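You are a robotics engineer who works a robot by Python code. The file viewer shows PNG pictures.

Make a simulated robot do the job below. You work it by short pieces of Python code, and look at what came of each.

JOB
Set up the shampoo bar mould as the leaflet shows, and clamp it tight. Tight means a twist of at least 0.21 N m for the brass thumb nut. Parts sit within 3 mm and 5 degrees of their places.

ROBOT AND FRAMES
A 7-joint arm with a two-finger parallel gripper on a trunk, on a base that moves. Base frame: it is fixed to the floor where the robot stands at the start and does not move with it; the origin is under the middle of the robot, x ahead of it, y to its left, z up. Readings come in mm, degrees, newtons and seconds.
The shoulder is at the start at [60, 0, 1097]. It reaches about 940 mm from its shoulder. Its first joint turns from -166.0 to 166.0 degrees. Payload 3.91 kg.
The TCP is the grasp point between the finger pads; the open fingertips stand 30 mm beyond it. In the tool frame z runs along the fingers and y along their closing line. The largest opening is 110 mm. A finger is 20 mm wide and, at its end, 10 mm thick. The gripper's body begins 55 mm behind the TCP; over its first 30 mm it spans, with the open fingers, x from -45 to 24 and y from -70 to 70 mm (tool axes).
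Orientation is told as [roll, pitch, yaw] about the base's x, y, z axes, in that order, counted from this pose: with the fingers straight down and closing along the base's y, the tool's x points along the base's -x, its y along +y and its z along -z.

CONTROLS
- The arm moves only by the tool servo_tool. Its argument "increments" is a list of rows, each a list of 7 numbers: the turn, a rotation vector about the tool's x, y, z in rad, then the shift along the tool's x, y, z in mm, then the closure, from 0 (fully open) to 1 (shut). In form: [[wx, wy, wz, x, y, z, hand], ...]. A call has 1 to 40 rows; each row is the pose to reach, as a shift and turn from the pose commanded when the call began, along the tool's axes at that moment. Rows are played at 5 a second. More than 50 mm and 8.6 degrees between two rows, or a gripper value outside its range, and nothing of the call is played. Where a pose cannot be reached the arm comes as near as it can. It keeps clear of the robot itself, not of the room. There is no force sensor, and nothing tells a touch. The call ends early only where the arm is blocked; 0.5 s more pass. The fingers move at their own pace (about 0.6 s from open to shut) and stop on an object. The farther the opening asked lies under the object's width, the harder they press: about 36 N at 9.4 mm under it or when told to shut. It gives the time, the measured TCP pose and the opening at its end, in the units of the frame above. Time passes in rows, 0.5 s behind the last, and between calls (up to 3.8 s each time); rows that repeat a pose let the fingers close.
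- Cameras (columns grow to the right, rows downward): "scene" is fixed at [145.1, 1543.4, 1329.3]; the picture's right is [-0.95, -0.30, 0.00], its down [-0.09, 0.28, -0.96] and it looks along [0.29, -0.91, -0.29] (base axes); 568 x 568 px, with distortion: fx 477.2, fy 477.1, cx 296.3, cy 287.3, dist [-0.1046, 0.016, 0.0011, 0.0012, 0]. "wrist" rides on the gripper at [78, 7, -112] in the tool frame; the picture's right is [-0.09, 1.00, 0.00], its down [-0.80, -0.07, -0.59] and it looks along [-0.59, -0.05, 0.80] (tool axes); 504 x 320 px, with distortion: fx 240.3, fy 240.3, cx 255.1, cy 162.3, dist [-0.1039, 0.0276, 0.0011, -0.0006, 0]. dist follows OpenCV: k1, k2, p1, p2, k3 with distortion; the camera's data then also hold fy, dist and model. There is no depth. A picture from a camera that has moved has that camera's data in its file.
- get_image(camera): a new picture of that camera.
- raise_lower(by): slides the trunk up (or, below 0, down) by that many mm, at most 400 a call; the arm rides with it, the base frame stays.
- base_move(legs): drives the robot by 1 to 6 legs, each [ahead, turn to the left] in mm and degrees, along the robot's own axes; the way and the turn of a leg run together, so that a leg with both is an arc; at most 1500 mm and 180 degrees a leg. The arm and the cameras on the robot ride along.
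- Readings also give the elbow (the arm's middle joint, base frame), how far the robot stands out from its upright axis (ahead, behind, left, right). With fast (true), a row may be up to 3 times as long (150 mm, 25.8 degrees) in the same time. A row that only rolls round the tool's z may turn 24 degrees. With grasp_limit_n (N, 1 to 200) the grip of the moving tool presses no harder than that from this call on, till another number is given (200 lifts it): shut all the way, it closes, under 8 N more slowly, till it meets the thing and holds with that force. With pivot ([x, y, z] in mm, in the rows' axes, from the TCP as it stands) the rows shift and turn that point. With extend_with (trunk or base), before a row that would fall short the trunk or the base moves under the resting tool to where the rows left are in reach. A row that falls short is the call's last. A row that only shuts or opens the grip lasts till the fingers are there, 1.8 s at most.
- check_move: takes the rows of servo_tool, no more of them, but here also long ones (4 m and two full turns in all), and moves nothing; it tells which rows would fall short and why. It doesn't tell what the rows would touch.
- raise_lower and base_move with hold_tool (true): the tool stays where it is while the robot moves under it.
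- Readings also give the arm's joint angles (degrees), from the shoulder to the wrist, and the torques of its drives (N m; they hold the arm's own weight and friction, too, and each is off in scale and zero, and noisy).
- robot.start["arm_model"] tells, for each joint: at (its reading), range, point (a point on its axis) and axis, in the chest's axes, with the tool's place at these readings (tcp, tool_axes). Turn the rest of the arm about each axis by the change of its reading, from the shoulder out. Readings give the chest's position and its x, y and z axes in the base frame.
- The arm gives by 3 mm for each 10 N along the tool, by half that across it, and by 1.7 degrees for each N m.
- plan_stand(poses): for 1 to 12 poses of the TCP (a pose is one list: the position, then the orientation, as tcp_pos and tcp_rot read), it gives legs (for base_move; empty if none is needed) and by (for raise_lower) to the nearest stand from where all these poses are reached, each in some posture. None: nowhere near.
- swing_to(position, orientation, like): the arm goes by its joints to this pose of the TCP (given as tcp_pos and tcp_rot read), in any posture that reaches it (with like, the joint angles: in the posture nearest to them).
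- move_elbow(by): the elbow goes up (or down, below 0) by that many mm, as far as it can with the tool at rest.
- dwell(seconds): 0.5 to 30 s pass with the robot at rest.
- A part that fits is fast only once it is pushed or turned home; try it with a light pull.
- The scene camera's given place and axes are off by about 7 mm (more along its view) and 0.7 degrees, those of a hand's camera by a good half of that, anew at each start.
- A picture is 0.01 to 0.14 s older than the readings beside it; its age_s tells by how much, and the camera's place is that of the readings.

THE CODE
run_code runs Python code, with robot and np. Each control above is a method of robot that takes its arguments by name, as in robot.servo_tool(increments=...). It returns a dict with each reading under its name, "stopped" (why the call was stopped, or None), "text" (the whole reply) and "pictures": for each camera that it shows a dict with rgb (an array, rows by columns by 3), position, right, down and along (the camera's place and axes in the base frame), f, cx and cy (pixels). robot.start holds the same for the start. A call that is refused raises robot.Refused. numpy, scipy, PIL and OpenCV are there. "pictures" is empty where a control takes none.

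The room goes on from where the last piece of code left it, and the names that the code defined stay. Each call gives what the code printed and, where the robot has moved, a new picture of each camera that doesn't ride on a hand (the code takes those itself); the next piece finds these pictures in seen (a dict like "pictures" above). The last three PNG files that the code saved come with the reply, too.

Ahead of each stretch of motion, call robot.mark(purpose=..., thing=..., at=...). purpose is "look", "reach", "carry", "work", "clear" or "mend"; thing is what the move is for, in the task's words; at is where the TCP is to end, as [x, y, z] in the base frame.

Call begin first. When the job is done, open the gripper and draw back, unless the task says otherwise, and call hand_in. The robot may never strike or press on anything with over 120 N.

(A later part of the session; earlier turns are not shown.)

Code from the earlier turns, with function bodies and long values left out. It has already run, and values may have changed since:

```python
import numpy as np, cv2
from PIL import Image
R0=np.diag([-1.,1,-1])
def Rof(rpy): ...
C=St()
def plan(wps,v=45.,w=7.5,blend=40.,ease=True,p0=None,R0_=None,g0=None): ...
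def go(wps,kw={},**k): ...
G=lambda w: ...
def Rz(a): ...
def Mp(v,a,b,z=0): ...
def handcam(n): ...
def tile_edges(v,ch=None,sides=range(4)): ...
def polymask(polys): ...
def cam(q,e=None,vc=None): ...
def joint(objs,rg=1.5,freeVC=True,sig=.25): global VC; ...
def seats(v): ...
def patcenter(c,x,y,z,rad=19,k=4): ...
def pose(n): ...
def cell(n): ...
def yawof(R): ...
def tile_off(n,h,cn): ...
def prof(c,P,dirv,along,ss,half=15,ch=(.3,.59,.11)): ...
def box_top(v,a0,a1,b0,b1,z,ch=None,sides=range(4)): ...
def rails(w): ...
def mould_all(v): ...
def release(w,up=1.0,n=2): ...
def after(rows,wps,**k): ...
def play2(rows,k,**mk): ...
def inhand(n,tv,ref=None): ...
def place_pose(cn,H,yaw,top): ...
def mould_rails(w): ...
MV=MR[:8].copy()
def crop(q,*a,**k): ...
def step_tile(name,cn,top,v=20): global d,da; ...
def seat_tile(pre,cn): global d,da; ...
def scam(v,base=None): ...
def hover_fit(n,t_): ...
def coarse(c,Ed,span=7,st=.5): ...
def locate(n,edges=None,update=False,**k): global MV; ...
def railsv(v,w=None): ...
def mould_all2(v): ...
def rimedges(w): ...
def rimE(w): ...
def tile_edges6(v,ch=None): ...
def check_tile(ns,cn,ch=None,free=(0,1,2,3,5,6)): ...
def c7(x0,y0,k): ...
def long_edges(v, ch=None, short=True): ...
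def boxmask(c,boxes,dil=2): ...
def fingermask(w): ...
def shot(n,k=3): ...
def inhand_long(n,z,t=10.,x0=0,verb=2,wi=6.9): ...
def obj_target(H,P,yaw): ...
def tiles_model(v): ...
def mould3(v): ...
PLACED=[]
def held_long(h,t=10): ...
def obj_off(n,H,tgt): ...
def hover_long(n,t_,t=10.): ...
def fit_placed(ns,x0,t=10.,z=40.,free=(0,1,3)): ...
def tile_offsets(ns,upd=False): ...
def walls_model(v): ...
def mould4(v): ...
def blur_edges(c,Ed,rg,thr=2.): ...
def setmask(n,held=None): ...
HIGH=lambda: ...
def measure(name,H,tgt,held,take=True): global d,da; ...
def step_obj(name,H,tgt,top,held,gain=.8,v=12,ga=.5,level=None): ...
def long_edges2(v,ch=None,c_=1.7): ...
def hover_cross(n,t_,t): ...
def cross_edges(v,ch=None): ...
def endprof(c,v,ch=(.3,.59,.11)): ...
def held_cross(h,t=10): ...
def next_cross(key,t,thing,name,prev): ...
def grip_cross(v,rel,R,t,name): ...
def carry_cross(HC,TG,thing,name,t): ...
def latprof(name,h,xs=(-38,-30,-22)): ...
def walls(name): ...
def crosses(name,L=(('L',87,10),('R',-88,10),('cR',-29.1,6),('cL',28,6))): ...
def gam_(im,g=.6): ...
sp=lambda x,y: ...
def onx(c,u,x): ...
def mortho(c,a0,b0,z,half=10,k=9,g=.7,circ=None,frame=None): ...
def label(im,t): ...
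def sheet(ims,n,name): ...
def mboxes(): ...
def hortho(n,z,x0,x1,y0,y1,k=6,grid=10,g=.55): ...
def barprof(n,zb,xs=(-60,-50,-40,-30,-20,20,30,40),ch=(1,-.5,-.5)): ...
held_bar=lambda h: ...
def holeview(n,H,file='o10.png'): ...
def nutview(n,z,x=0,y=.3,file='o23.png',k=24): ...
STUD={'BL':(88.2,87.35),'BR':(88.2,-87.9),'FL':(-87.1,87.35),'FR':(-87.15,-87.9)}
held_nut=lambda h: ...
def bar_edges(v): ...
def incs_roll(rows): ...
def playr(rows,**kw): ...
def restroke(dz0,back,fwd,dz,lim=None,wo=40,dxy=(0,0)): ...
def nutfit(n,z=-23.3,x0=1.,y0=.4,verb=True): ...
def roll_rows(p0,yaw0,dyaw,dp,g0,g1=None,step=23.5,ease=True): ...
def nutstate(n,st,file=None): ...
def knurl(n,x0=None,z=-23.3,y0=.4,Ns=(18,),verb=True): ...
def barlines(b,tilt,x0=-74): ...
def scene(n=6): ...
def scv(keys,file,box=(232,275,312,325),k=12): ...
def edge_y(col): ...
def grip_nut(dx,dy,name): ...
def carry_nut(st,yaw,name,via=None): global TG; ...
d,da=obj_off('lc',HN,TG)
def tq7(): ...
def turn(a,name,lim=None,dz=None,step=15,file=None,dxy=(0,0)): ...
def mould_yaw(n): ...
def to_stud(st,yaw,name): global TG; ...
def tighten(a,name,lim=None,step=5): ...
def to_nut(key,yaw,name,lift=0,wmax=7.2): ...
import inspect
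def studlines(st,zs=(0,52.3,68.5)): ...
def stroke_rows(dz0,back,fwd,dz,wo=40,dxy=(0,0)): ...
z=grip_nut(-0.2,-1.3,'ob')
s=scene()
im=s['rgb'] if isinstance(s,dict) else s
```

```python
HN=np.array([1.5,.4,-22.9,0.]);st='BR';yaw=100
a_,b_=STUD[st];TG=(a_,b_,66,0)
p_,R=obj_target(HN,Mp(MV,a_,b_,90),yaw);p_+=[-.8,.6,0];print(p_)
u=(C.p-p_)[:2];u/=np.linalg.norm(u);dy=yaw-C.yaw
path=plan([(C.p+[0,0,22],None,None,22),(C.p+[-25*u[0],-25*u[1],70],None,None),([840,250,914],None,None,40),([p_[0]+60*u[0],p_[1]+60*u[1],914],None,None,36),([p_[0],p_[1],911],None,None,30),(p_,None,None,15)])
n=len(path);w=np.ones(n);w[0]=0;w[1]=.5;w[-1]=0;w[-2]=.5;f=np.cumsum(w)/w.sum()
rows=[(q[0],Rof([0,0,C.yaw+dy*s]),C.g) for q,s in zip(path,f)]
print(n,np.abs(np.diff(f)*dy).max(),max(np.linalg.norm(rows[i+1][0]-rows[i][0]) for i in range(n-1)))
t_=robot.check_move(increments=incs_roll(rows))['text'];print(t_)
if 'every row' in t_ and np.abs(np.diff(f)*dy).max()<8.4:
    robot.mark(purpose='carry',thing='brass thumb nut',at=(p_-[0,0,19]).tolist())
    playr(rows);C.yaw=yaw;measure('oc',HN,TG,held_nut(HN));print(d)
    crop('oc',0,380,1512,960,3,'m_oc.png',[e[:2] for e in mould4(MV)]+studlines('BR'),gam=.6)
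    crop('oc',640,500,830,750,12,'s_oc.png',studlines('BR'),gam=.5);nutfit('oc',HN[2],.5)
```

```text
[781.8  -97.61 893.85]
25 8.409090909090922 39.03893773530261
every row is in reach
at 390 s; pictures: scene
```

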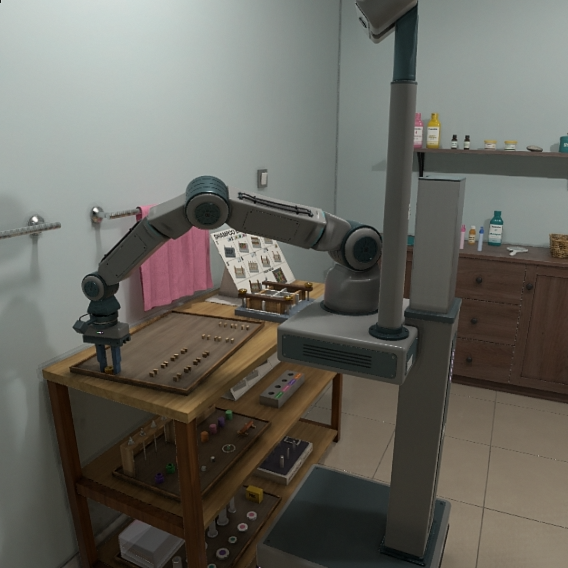

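```python
path=plan([(C.p+[0,0,22],None,None,20),(C.p+[-25*u[0],-25*u[1],70],None,None,36),([840,250,914],None,None,37),([p_[0]+60*u[0],p_[1]+60*u[1],914],None,None,34),([p_[0],p_[1],911],None,None,28),(p_,None,None,14)])
n=len(path);w=np.ones(n);w[0]=0;w[1]=.5;w[-1]=0;w[-2]=.5;f=np.cumsum(w)/w.sum()
rows=[(q[0],Rof([0,0,C.yaw+dy*s]),C.g) for q,s in zip(path,f)]
print(n,np.abs(np.diff(f)*dy).max(),max(np.linalg.norm(rows[i+1][0]-rows[i][0]) for i in range(n-1)))
t_=robot.check_move(increments=incs_roll(rows))['text'];print(t_)
if 'every row' in t_ and np.abs(np.diff(f)*dy).max()<8.4:
    robot.mark(purpose='carry',thing='brass thumb nut',at=(p_-[0,0,19]).tolist())
    playr(rows);C.yaw=yaw;measure('oc',HN,TG,held_nut(HN));print(d)
    crop('oc',0,380,1512,960,3,'m_oc.png',[e[:2] for e in mould4(MV)]+studlines('BR'),gam=.6)
    crop('oc',640,500,830,750,12,'s_oc.png',studlines('BR'),gam=.5);nutfit('oc',HN[2],.5)
```

```text
27 7.708333333333347 35.99537858577275
every row is in reach
t 395.4 tcp [780.9, -97.4, 893.4] [0.2, 0.3, 99.9] w 29.4 | err [-0.9   0.21 -0.45] [-0.33  0.15 -0.1 ] stopped None
  q [50.9, 57.3, 17.1, 70.6, -18.0, 54.5, -137.8] tq [0.56, -25.07, 2.19, -7.37, -0.12, -0.11, 0.01] chest [299.8, 390.7, 1095.8]
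oc coarse 19.2 0.5 2.0 e [-1.01 -1.72 -0.92 -0.   -0.05  0.07] true-cmd [ 0.1  -1.45 -1.03]
thing in mould axes [ 87.6  -88.93  88.96] yaw -73.21 lean [0.03 0.25]
[-0.6  -1.03 22.96]
oc nut centre 1.94 stud span -2.71 -0.69 stud far edge - nut -2.62
at 395 s; pictures: scene, oc.png, m_oc.png, s_oc.png
```

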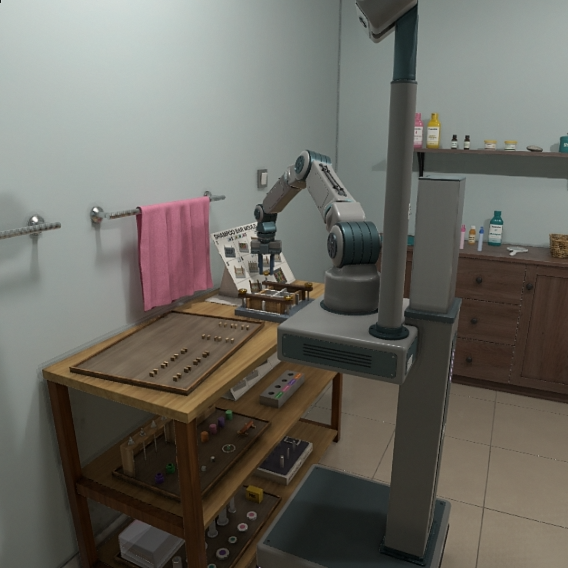

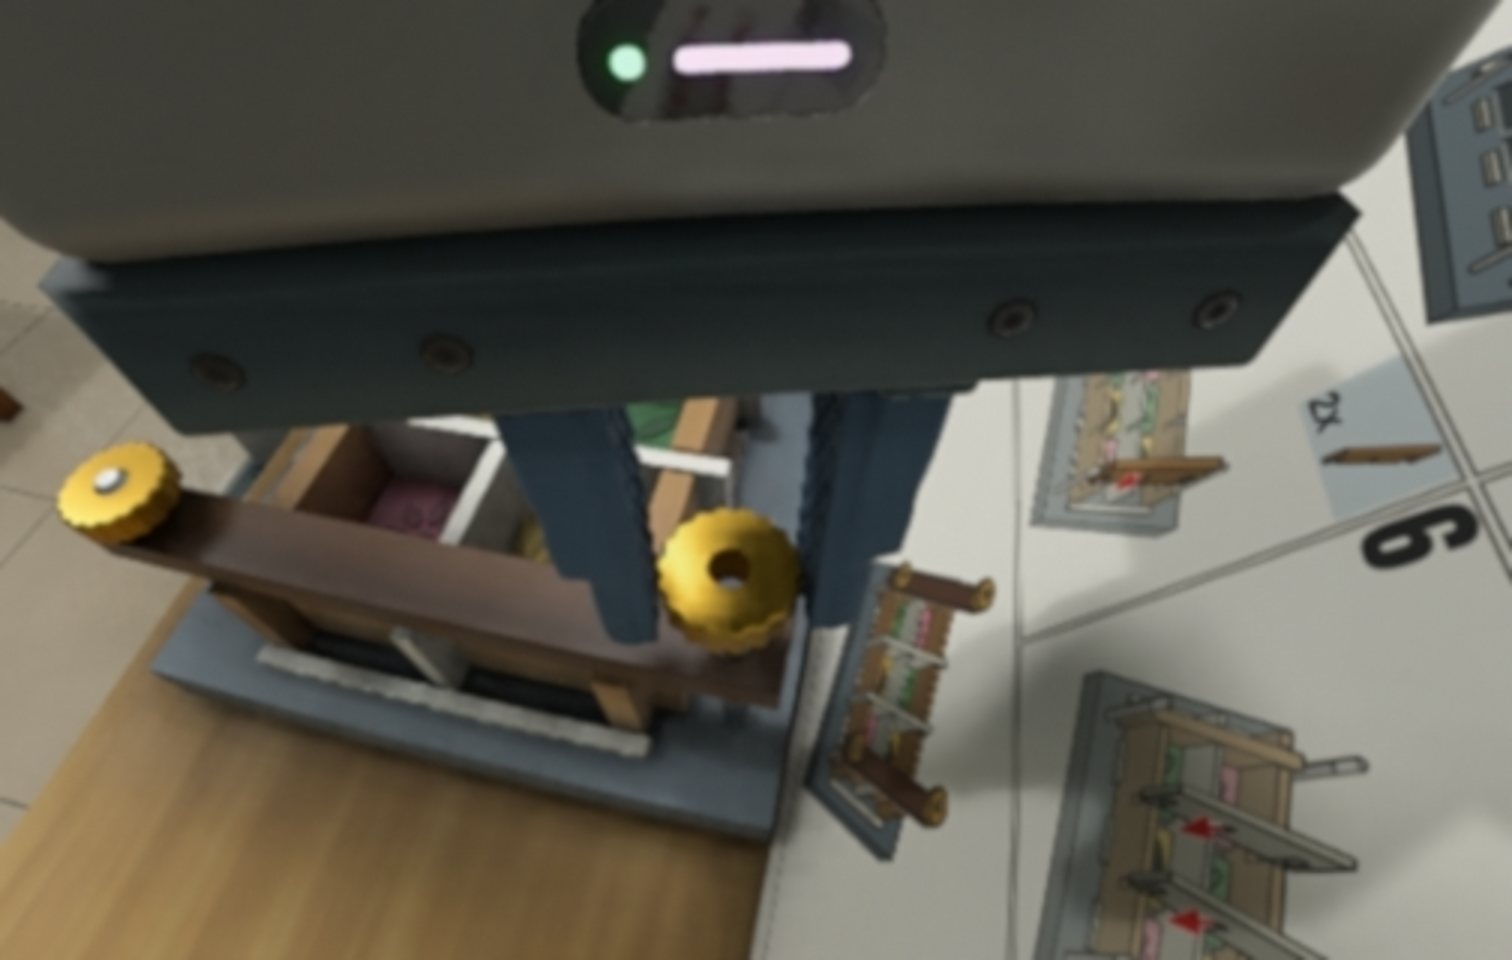

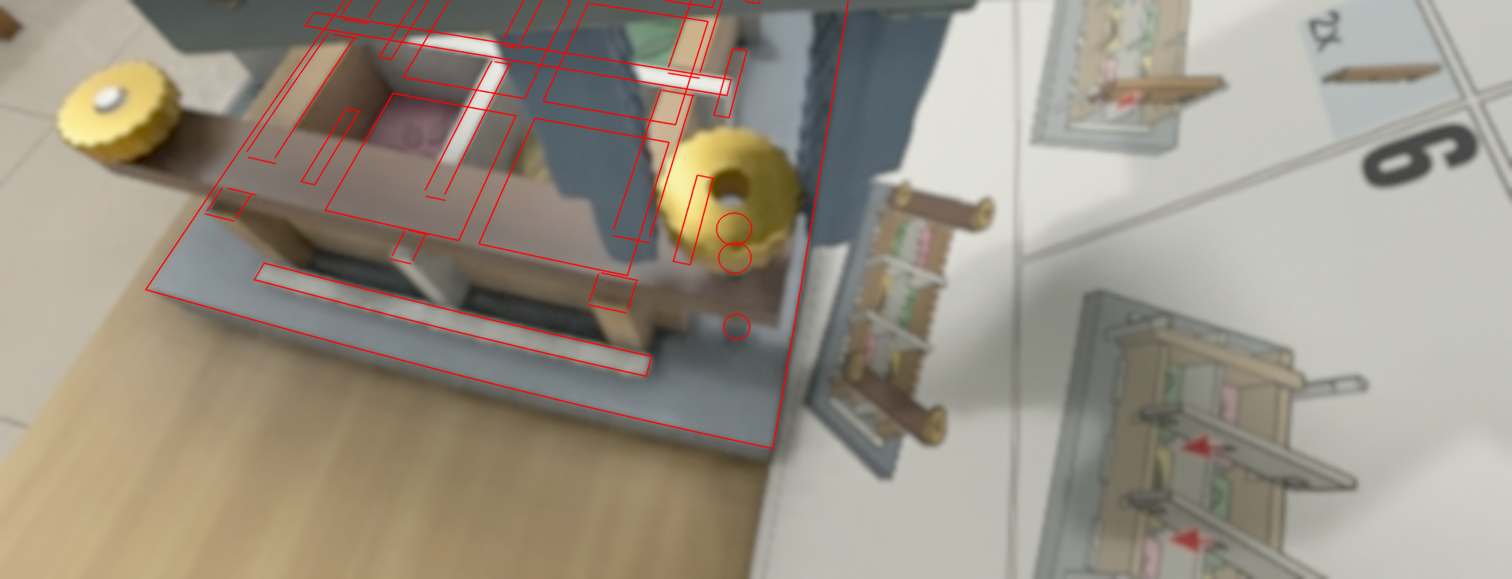

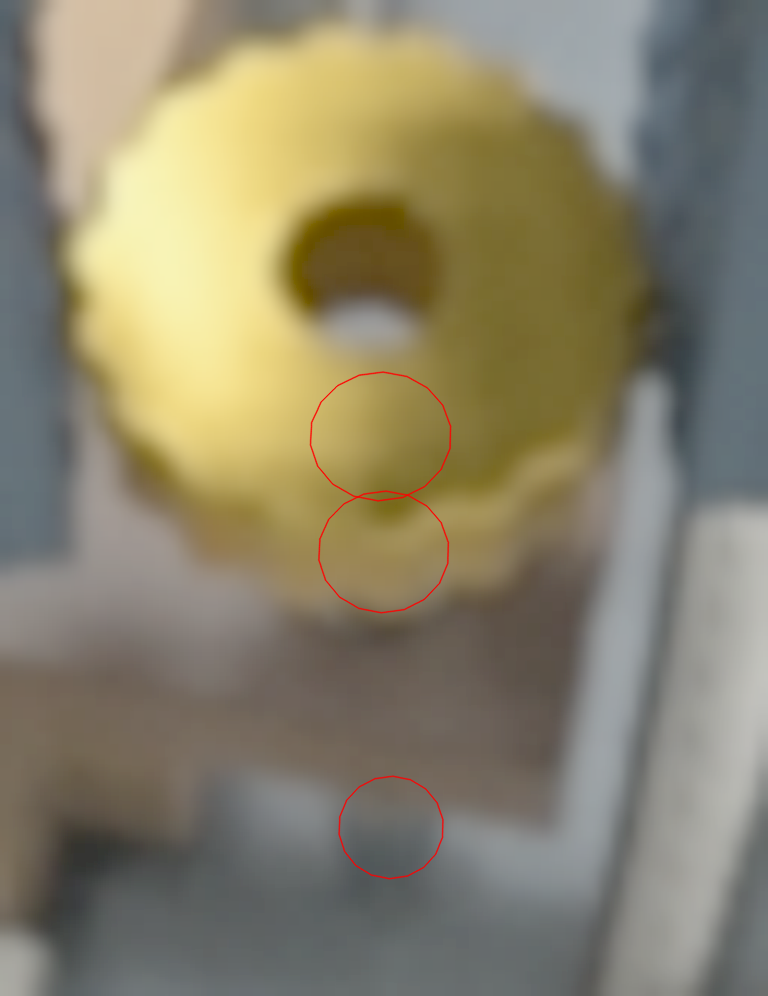

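```python
step_obj('od',HN,TG,84,held_nut(HN),gain=.6,v=6,ga=0);print(d)
crop('od',640,500,830,750,12,'s_od.png',studlines('BR'),gam=.5)
print(robot.check_move(increments=incs_roll(roll_rows(C.p-[0,0,14],C.yaw,-360,[0,0,-2.3],1.)))['text'])
```

```text
t 396.3 tcp [781.8, -97.2, 888.0] [0.2, 0.2, 99.8] w 29.4 | err [-0.43 -0.15 -0.89] [-0.23  0.16 -0.2 ] stopped None
  q [50.7, 57.8, 17.0, 70.6, -18.1, 54.0, -137.6] tq [-0.29, -24.31, 2.26, -8.27, -0.14, 0.0, -0.09] chest [299.8, 390.7, 1095.8]
od coarse 19.0 -0.5 1.5 e [-0.16 -1.33 -1.03 -0.01 -0.04  0.06] true-cmd [ 0.75 -1.17 -1.41]
thing in mould axes [ 88.56 -87.95  83.62] yaw -73.28 lean [0.06 0.25]
[ 0.36 -0.05 17.62]
every row is in reach
at 396 s; pictures: scene, od.png, s_od.png
```

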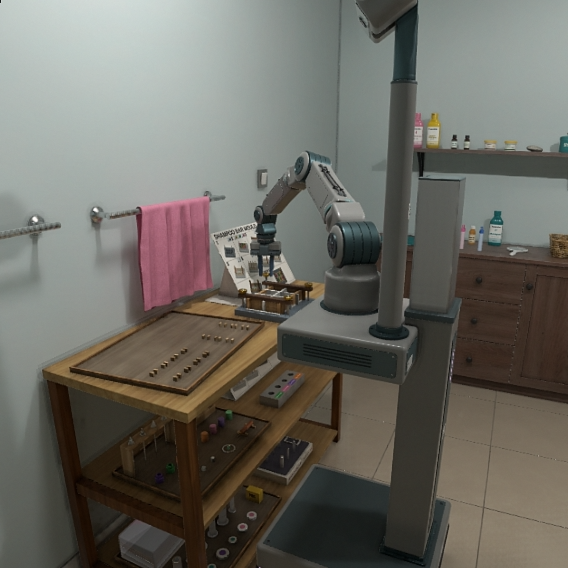

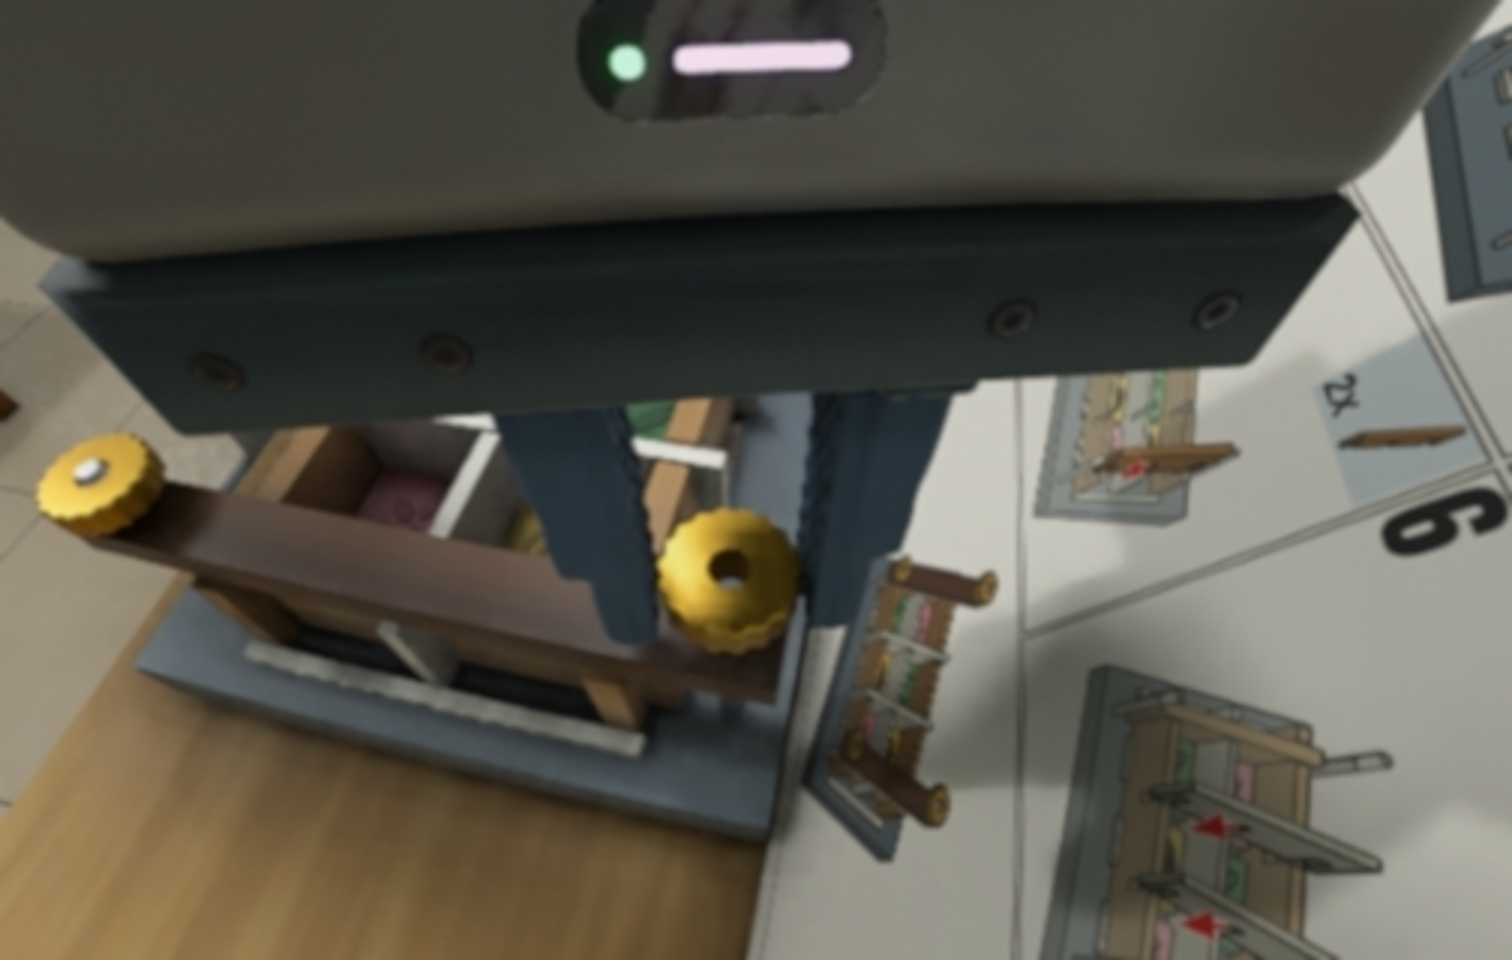

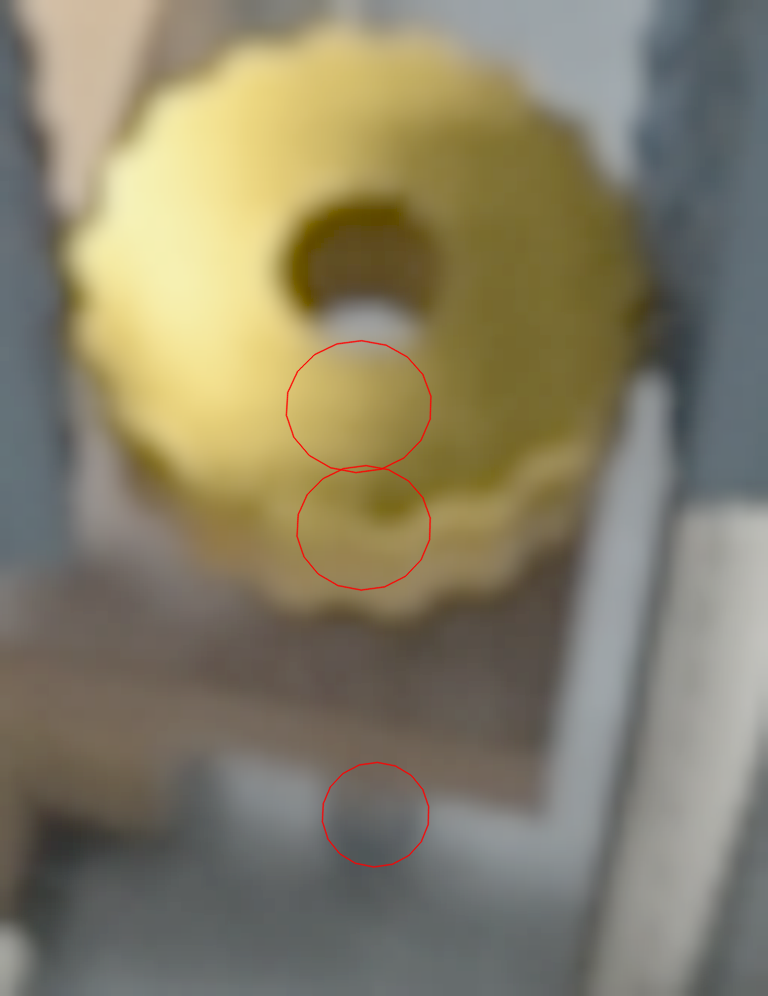

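```python
STUD['BR']=(87.95,-87.8);TG=(*STUD['BR'],66,0)
dd=Rz(MV[3])@np.array([.45,-.1,0])
go([(C.p-dd-[0,0,.8],C.R,None,3),(C.p-dd-[0,0,5.],C.R,None,3)]);measure('oe',HN,TG,held_nut(HN));print(d)
crop('oe',640,500,830,750,12,'s_oe.png',studlines('BR'),gam=.5)
```

```text
t 397.4 tcp [781.1, -96.9, 882.8] [0.2, 0.2, 99.8] w 29.4 | err [-0.69 -0.01 -1.09] [-0.23  0.16 -0.2 ] stopped None
  q [50.7, 58.0, 16.9, 71.0, -18.2, 53.4, -137.5] tq [0.1, -23.64, 2.57, -7.4, -0.2, -0.04, -0.1] chest [299.8, 390.7, 1095.8]
oe coarse 19.3 0.0 1.0 e [-0.2  -0.62 -0.76 -0.   -0.04  0.03] true-cmd [ 0.26 -0.28 -1.41]
thing in mould axes [ 87.51 -87.03  78.63] yaw -73.27 lean [0.08 0.26]
[-0.44  0.77 12.63]
at 397 s; pictures: scene, oe.png, s_oe.png
```

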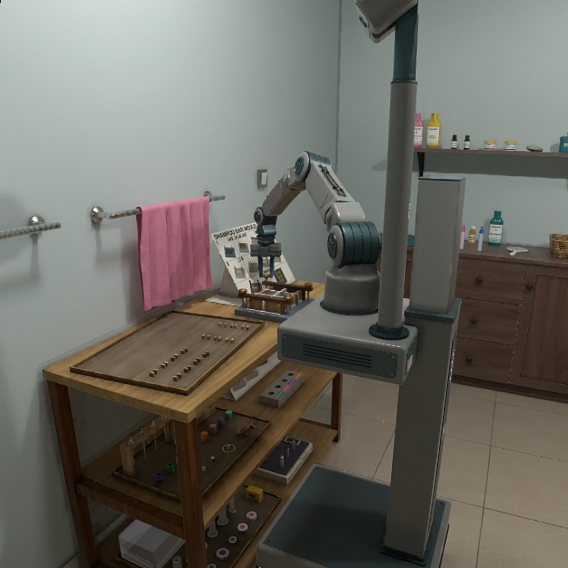

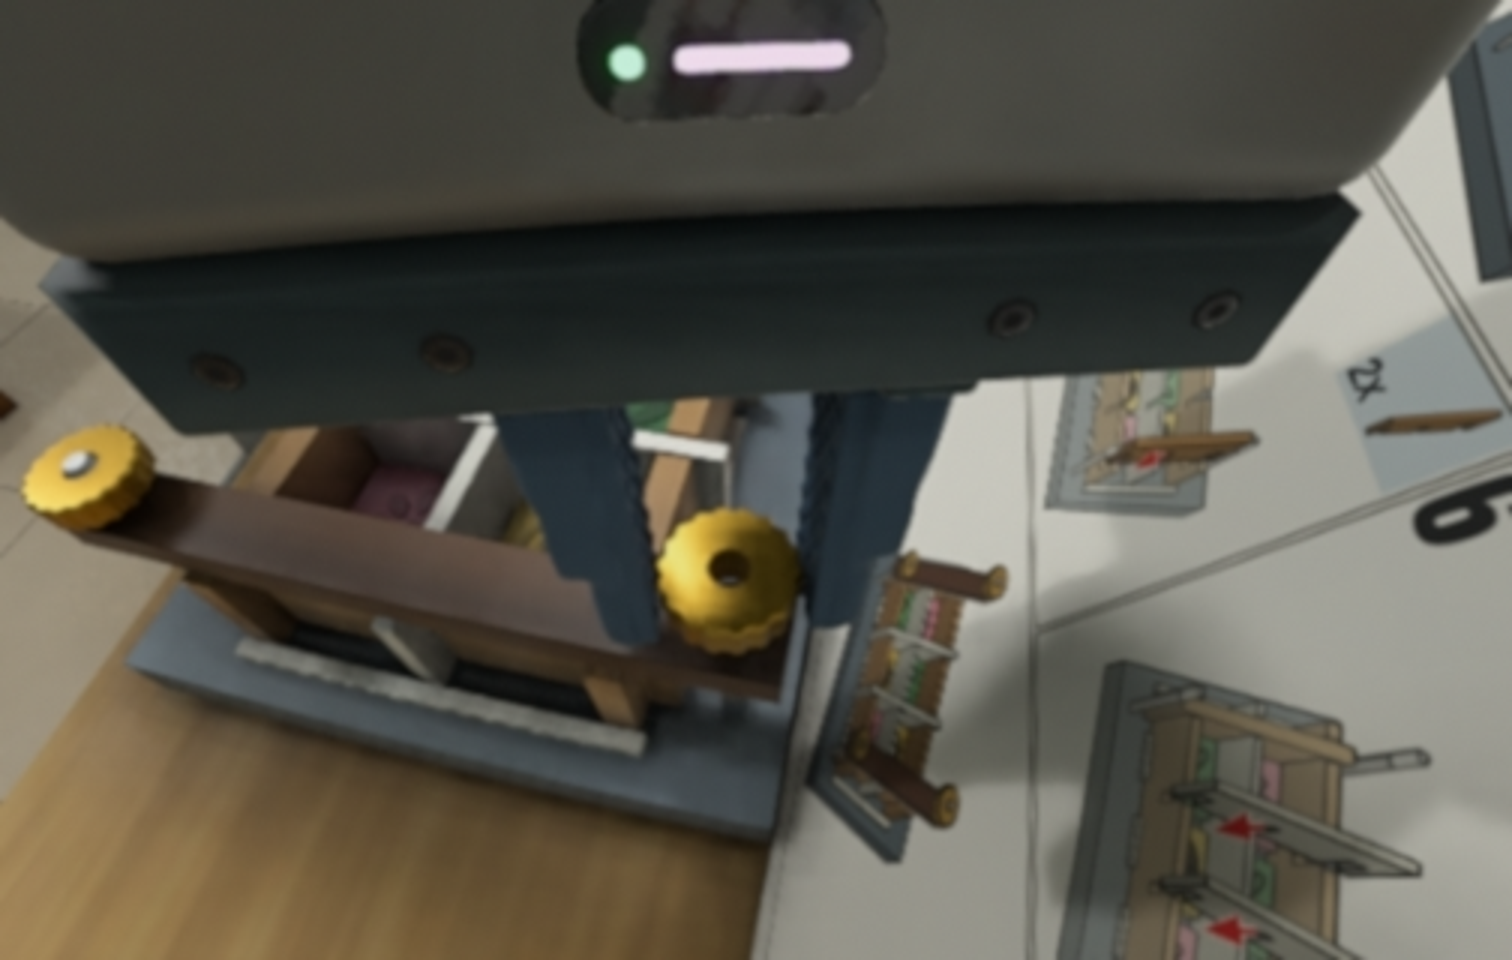

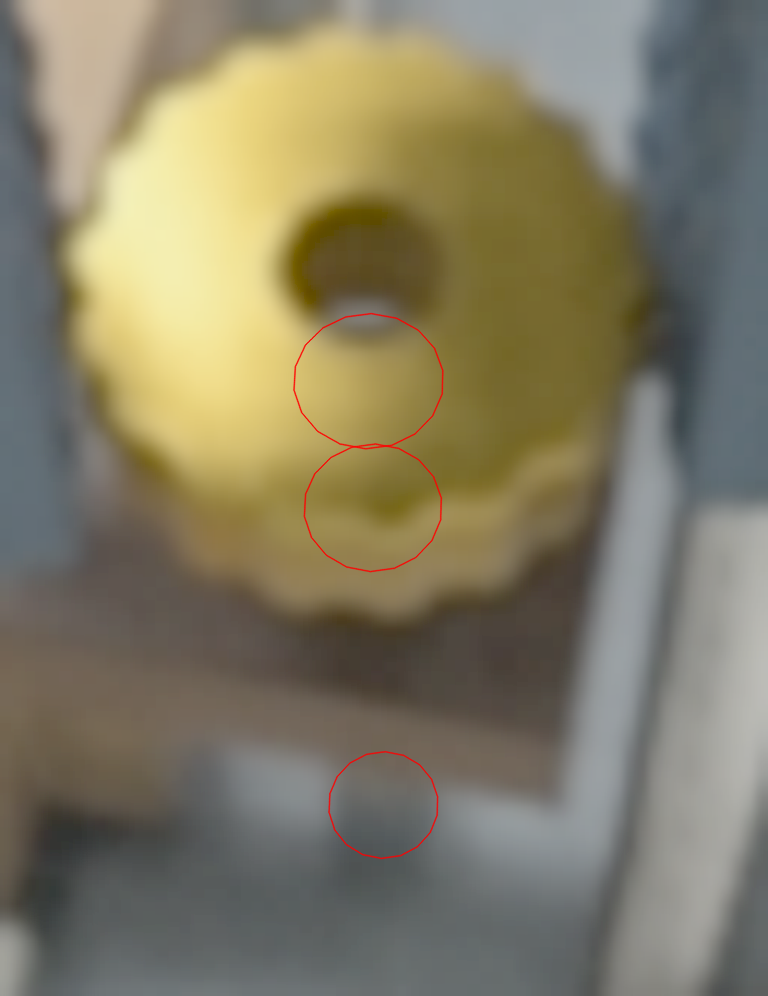

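```python
STUD['BR']=(87.8,-87.5);TG=(*STUD['BR'],66,0)
go([(C.p+[.1,-.2,-8.8],C.R,None,4)]);S,zn=nutstate('of','BR');knurl('of')
nutview('of',HN[2],1.5,.4,'n_of.png',16)
```

```text
t 398.6 tcp [781.2, -96.5, 874.2] [0.3, 0.1, 99.8] w 29.4 | err [-0.69  0.59 -0.89] [-0.15  0.28 -0.2 ] stopped None
  q [50.5, 59.0, 16.7, 70.5, -18.4, 53.1, -137.4] tq [0.1, -25.17, 3.61, -8.94, 0.07, -0.57, -0.08] chest [299.6, 390.7, 1095.8]
of coarse 19.3 0.5 1.5 e [-0.77 -1.4  -0.78 -0.   -0.02  0.03] true-cmd [ 0.53 -0.54 -1.52]
thing in mould axes [ 87.87 -87.42  69.71] yaw -73.3 lean [0.23 0.21]
of nut centre 2.31 stud span -1.74 3.98 stud far edge - nut 1.68
stud in hand [  1.45   0.49 -24.11] nut top in hand -22.3 nut top over plate 70.3 | by stud 71.1
of tooth in hand 1.7 in world 1.6 amp 4.5
at 399 s; pictures: scene, of.png, n_of.png
```

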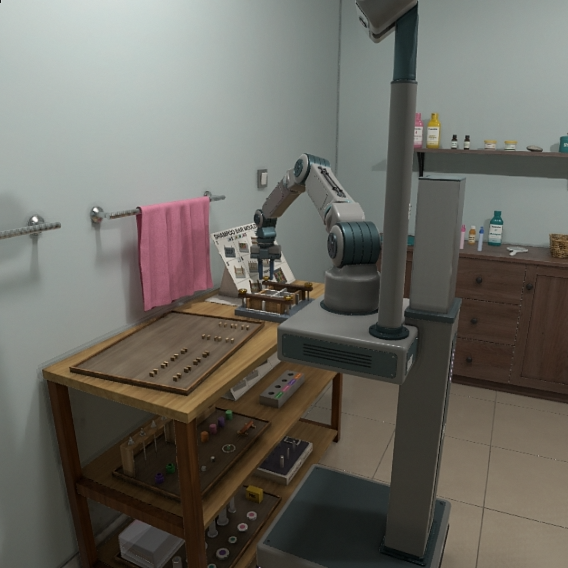

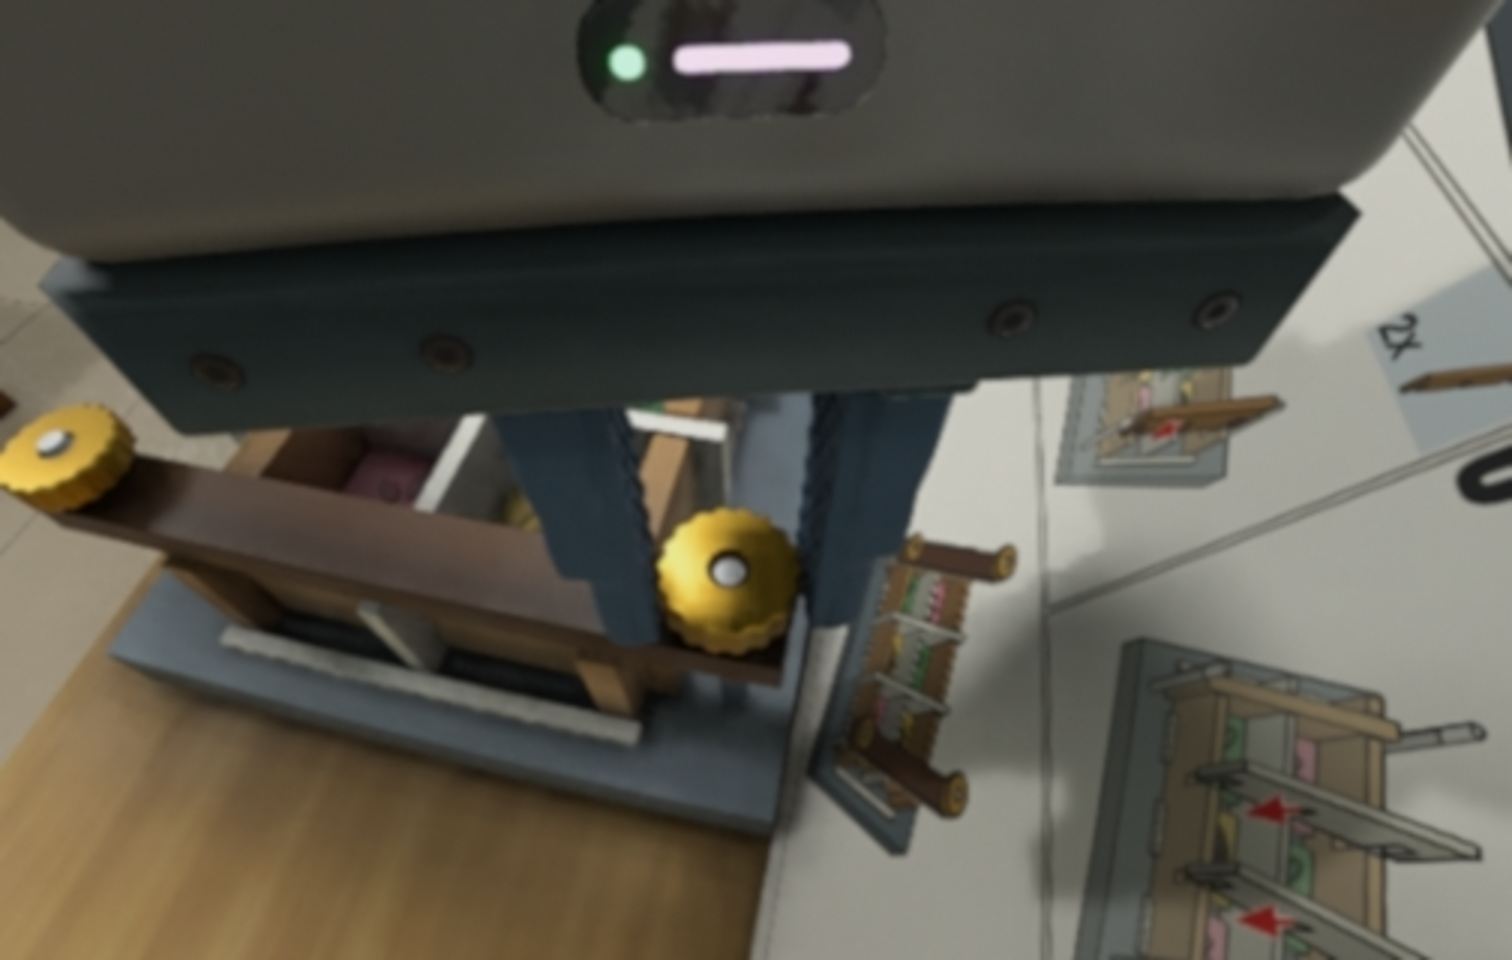

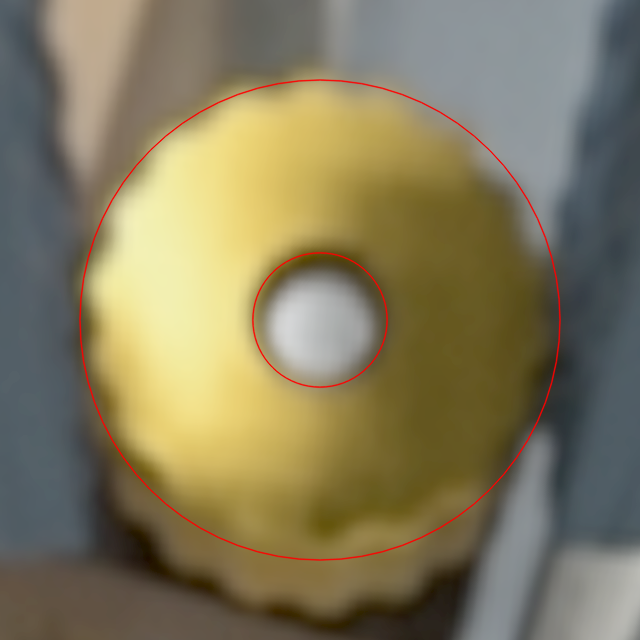

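```python
robot.mark(purpose='work',thing='brass thumb nut',at=(C.p-[0,0,5]).tolist())
rows=roll_rows(C.p,C.yaw,-360,[0,0,-1.6],1.)
rows=[(p-[0,0,min(1.,(i+1)/3)*0.7],R,g) for i,(p,R,g) in enumerate(rows)]
pv=(R0@np.array([1.4,0.1,0])).tolist();print(pv)
try:
    playr(rows,grasp_limit_n=12,pivot=pv);C.yaw-=360
    S,zn=nutstate('og','BR');knurl('og');nutview('og',HN[2],1.5,.4,'n_og.png',16)
except robot.Refused as e: print('refused',e)
```

```text
[-1.4, 0.1, 0.0]
t 402.6 tcp [782.4, -97.5, 873.6] [-0.1, 0.3, 101.9] w 28.9 | err [ 0.51 -0.41  0.81] [-0.28 -0.16  1.9 ] stopped None
  q [7.8, 86.9, -81.9, 70.8, 84.5, 83.1, 172.9] tq [-1.94, -21.92, -7.67, -1.15, 0.14, 0.87, -0.06] chest [299.0, 390.5, 1100.2]
og coarse 19.7 1.0 1.0 e [-0.94 -1.16 -0.59 -0.01 -0.   -0.01] true-cmd [ 0.78 -1.1   0.13]
thing in mould axes [ 88.32 -88.03  69.06] yaw -71.28 lean [-0.21  0.32]
og nut centre 2.92 stud span -0.47 5.17 stud far edge - nut 2.25
stud in hand [  2.17   0.72 -23.46] nut top in hand -22.5 nut top over plate 69.5 | by stud 70.1
og tooth in hand -2.5 in world 19.3 amp 3.3
at 403 s; pictures: scene, og.png, n_og.png
```

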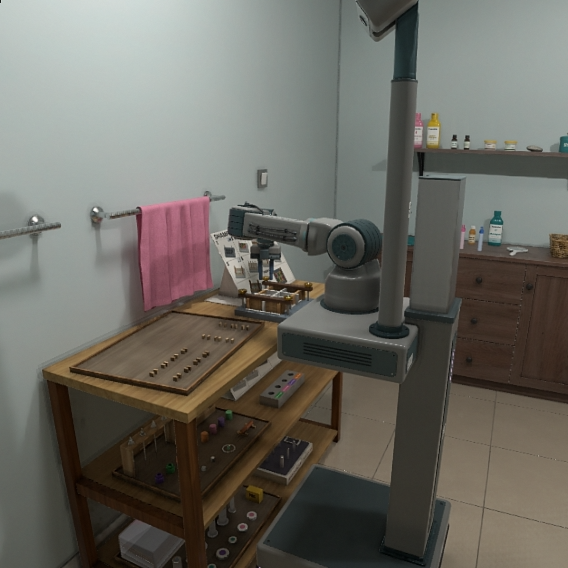

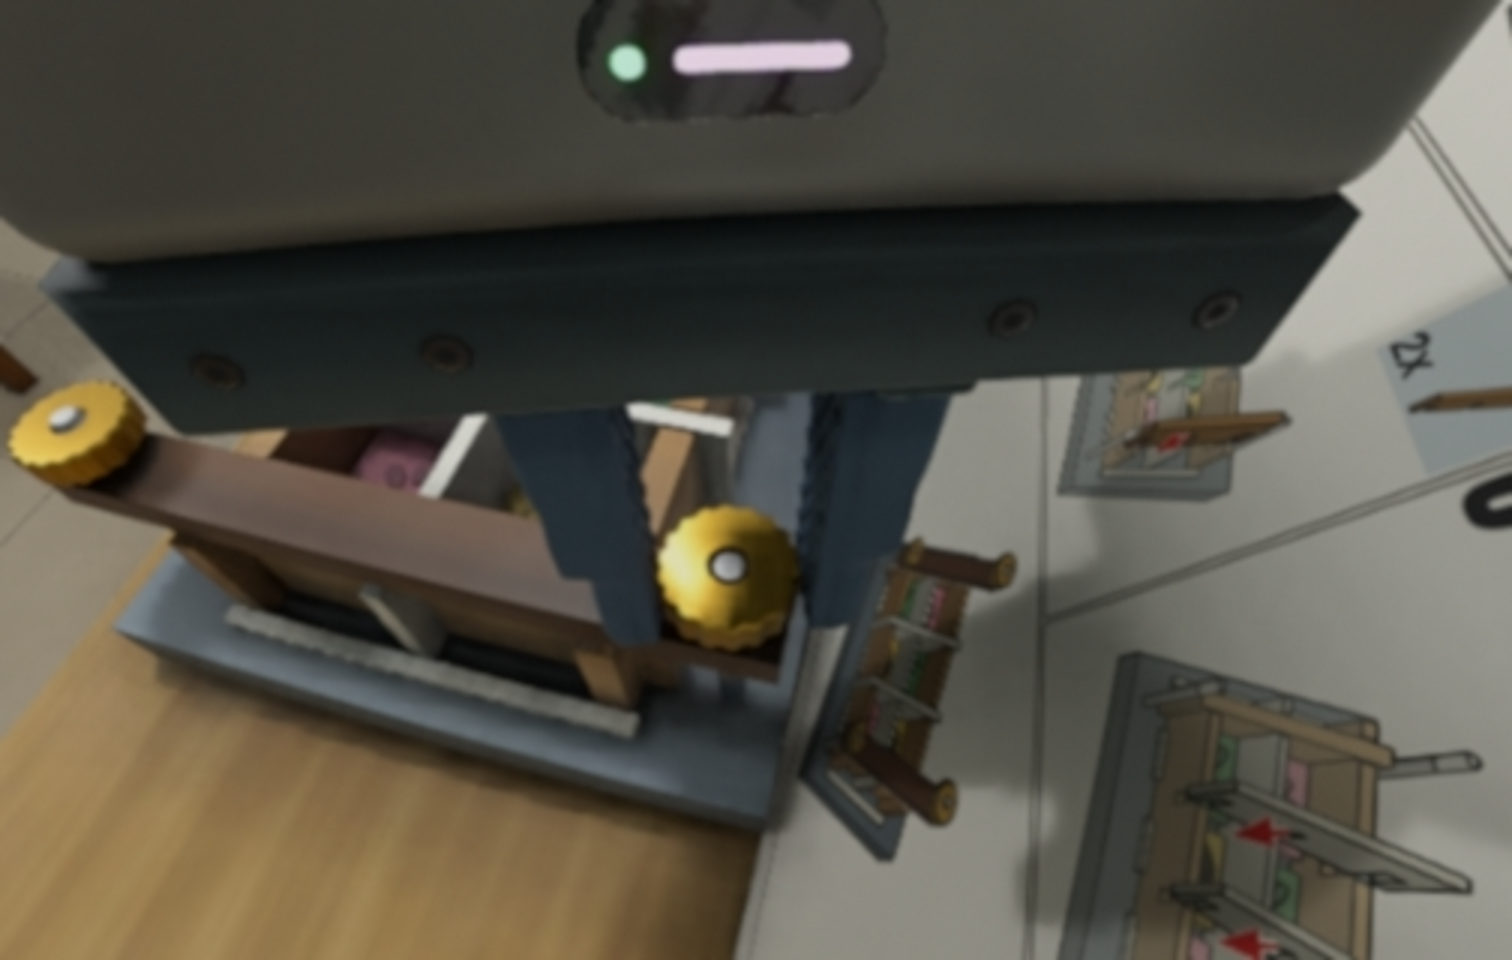

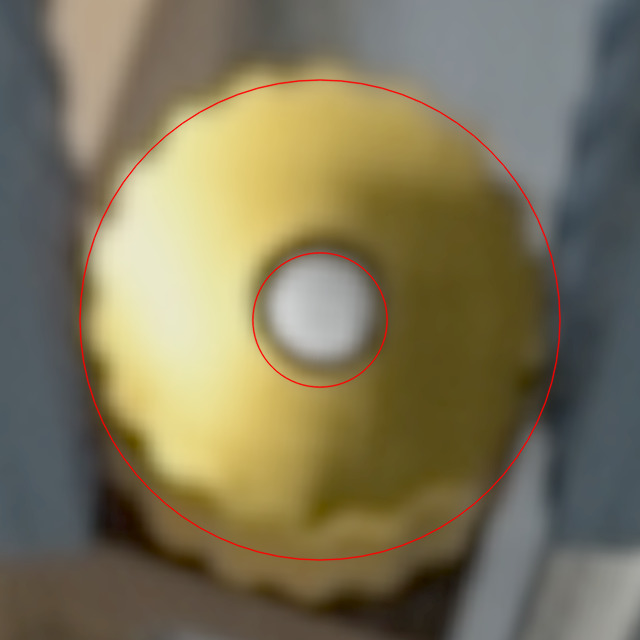

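```python
print(C.last['text'][:600])
tgt=Mp(MV,*STUD['BR'],0)[:2]-np.array([.55,-.7]);dxy=tgt-C.p[:2];print(dxy)
rows=stroke_rows(1.2,392,375,-1.3,dxy=dxy);t_=robot.check_move(increments=incs_roll(rows))['text'];print(len(rows),t_)
if 'every row' in t_:
    restroke(1.2,392,375,-1.3,12,dxy=dxy)
    HN=np.array([0,.4,-22.5,0.])
    S,zn=nutstate('oh','BR');knurl('oh');nutview('oh',HN[2],0,.4,'n_oh.png',16)
```

```text
t: 402.6
tcp_pos: [782.4, -97.5, 873.6]
tcp_rot: [-0.1, 0.3, 101.9]
grip_width: 28.9
joint angles: [7.8, 86.9, -81.9, 70.8, 84.5, 83.1, 172.9]
joint torques: [-1.94, -21.92, -7.67, -1.15, 0.14, 0.87, -0.06]
elbow: [712.3, 249.6, 1113.7]
joints allow a turn about the tool's z of: [0.0, -340.0]
trunk travel left (down, up): [-542.0, 68.0]
robot x, y, heading: [302.4, 393.2, -7.2]
stands out: [601.0, 254.0, 262.0, 524.0]
chest position: [299.0, 390.5, 1100.2]
chest axes: [[0.9922, -0.1243, 0.0004], [0.1243, 0.9922, 0.0005], [-0.0004, -0.0004, 1.0]]
[-0.85  1.43]
38 every row is in reach
38 rows
t 413.9 tcp [782.0, -95.2, 873.3] [0.3, 0.2, 119.2] w 28.9 | err [0.96 0.46 0.61] [-0.32  0.17  2.2 ] stopped None
  q [13.3, 71.7, -56.8, 71.2, 59.6, 66.7, 161.0] tq [-0.19, -22.63, -5.73, -4.22, 0.14, 0.5, -0.07] chest [299.1, 389.2, 1098.9]
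oh coarse 19.5 -1.5 3.0 e [ 0.26 -3.25 -0.1  -0.01  0.03  0.01] true-cmd [ 1.77 -2.1   0.87]
thing in mould axes [ 88.84 -89.08  70.11] yaw -54.0 lean [0.06 0.27]
oh nut centre 1.93 stud span 0.08 9.73 stud far edge - nut 7.79
stud in hand [  1.89   0.3  -24.1 ] nut top in hand -23.8 nut top over plate 68.8 | by stud 59.8
oh tooth in hand 8.5 in world 7.7 amp 2.8
at 414 s; pictures: scene, oh.png, n_oh.png
```

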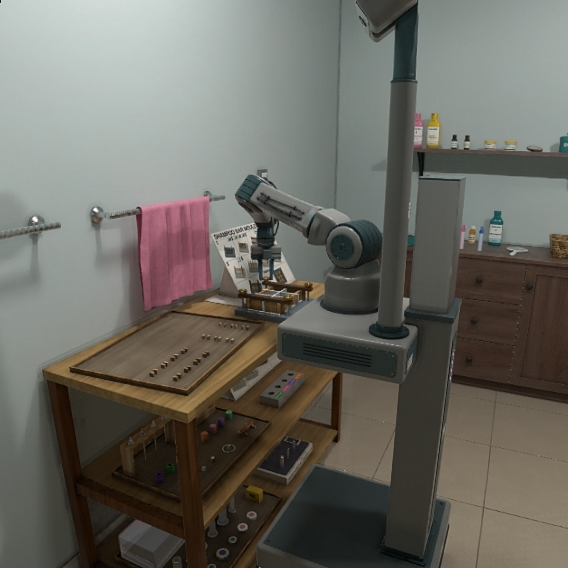

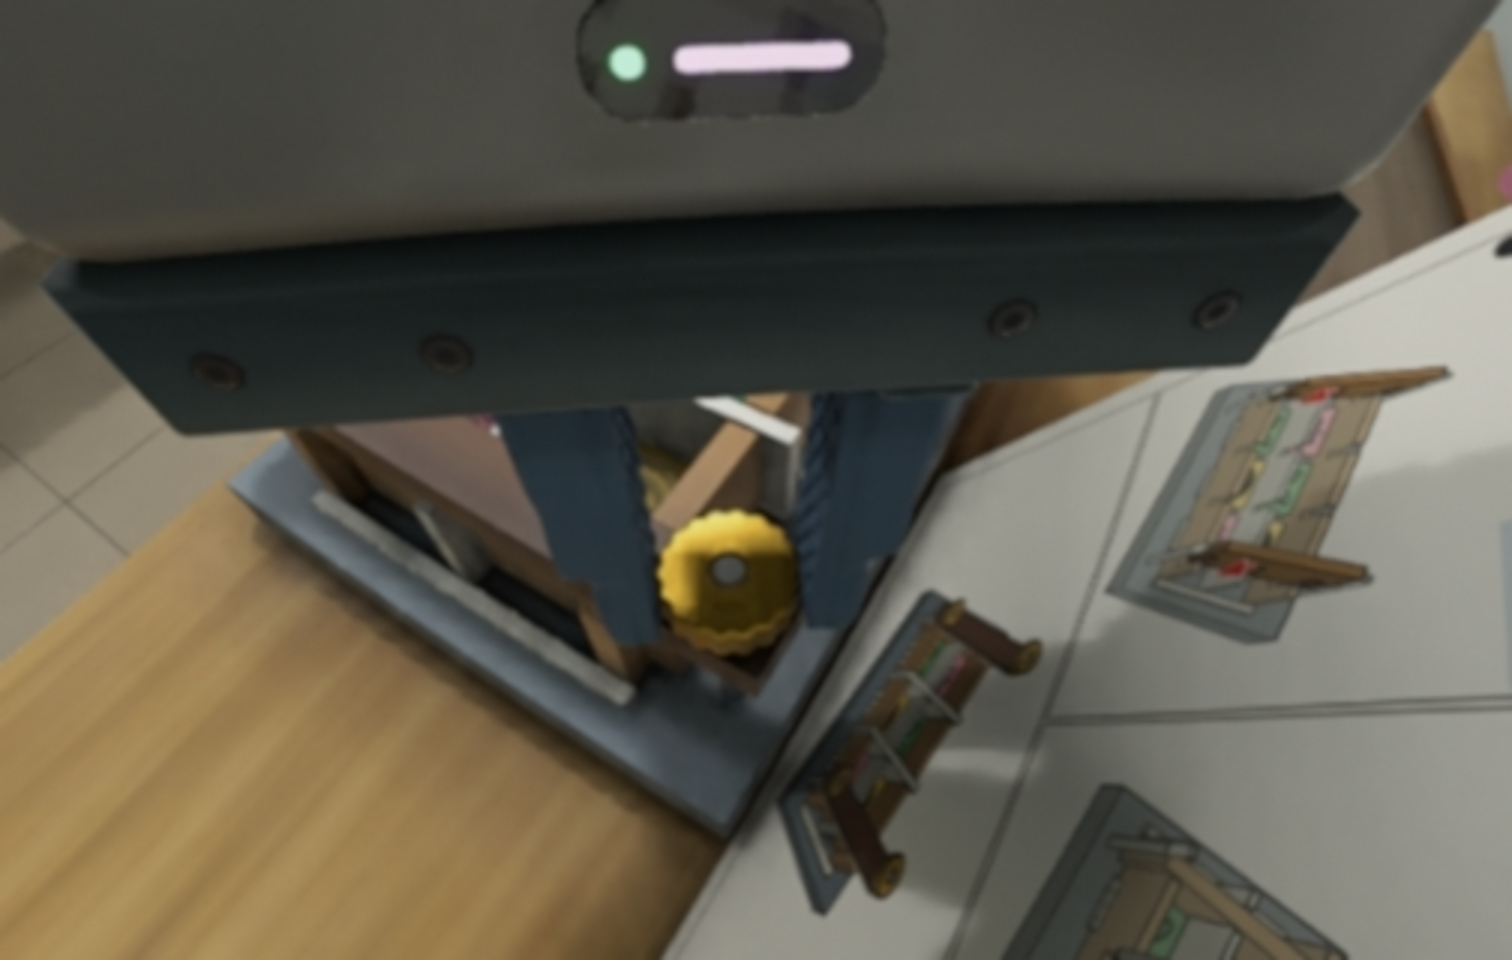

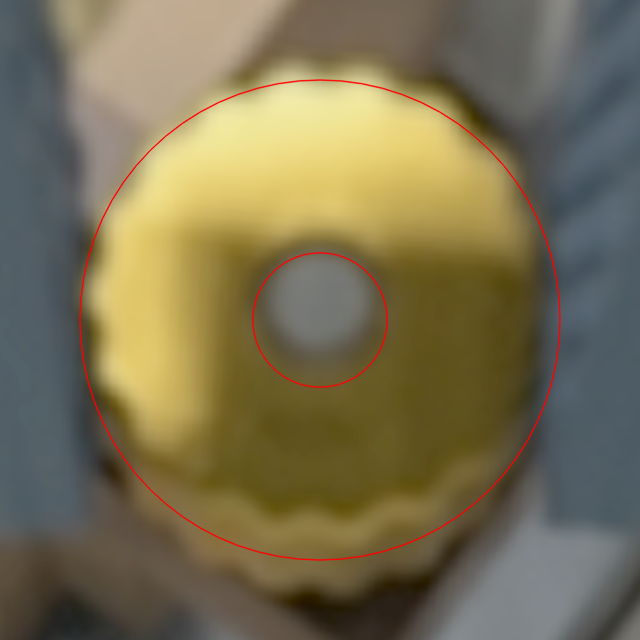

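```python
C.yaw=-240.9;C.R=Rof([0,0,C.yaw])
dxy=(Rz(119)@[1.5,0,0])[:2];print(dxy)
rows=stroke_rows(-.3,360,0,0,dxy=dxy)[:-2]
playr(rows);C.yaw+=360
S,zn=nutstate('oi','BR');knurl('oi');nutview('oi',zn,0,.4,'n_oi.png',16)
```

```text
[-0.73  1.31]
t 418.2 tcp [779.8, -92.5, 874.2] [0.0, 0.2, 119.2] w 39.8 | err [-0.52  1.85  1.81] [-0.17 -0.1   0.1 ] stopped None
  q [48.8, 58.3, 13.4, 71.9, -14.7, 51.3, -158.8] tq [-0.1, -23.48, 1.4, -7.84, -0.07, 0.1, -0.11] chest [299.3, 390.1, 1100.1]
oi coarse 19.5 -2.0 2.5 e [ 1.28 -2.79 -0.41 -0.01  0.01  0.  ] true-cmd [ 1.78 -1.06  1.25]
thing in mould axes [ 87.9  -86.79  70.19] yaw -53.88 lean [-0.09  0.13]
oi nut centre -0.12 stud span -2.47 1.47 stud far edge - nut 1.59
stud in hand [ -0.51   0.9  -24.19] nut top in hand -23.1 nut top over plate 69.6 | by stud 71.3
oi tooth in hand -9.7 in world 9.5 amp 3.6
at 418 s; pictures: scene, oi.png, n_oi.png
```

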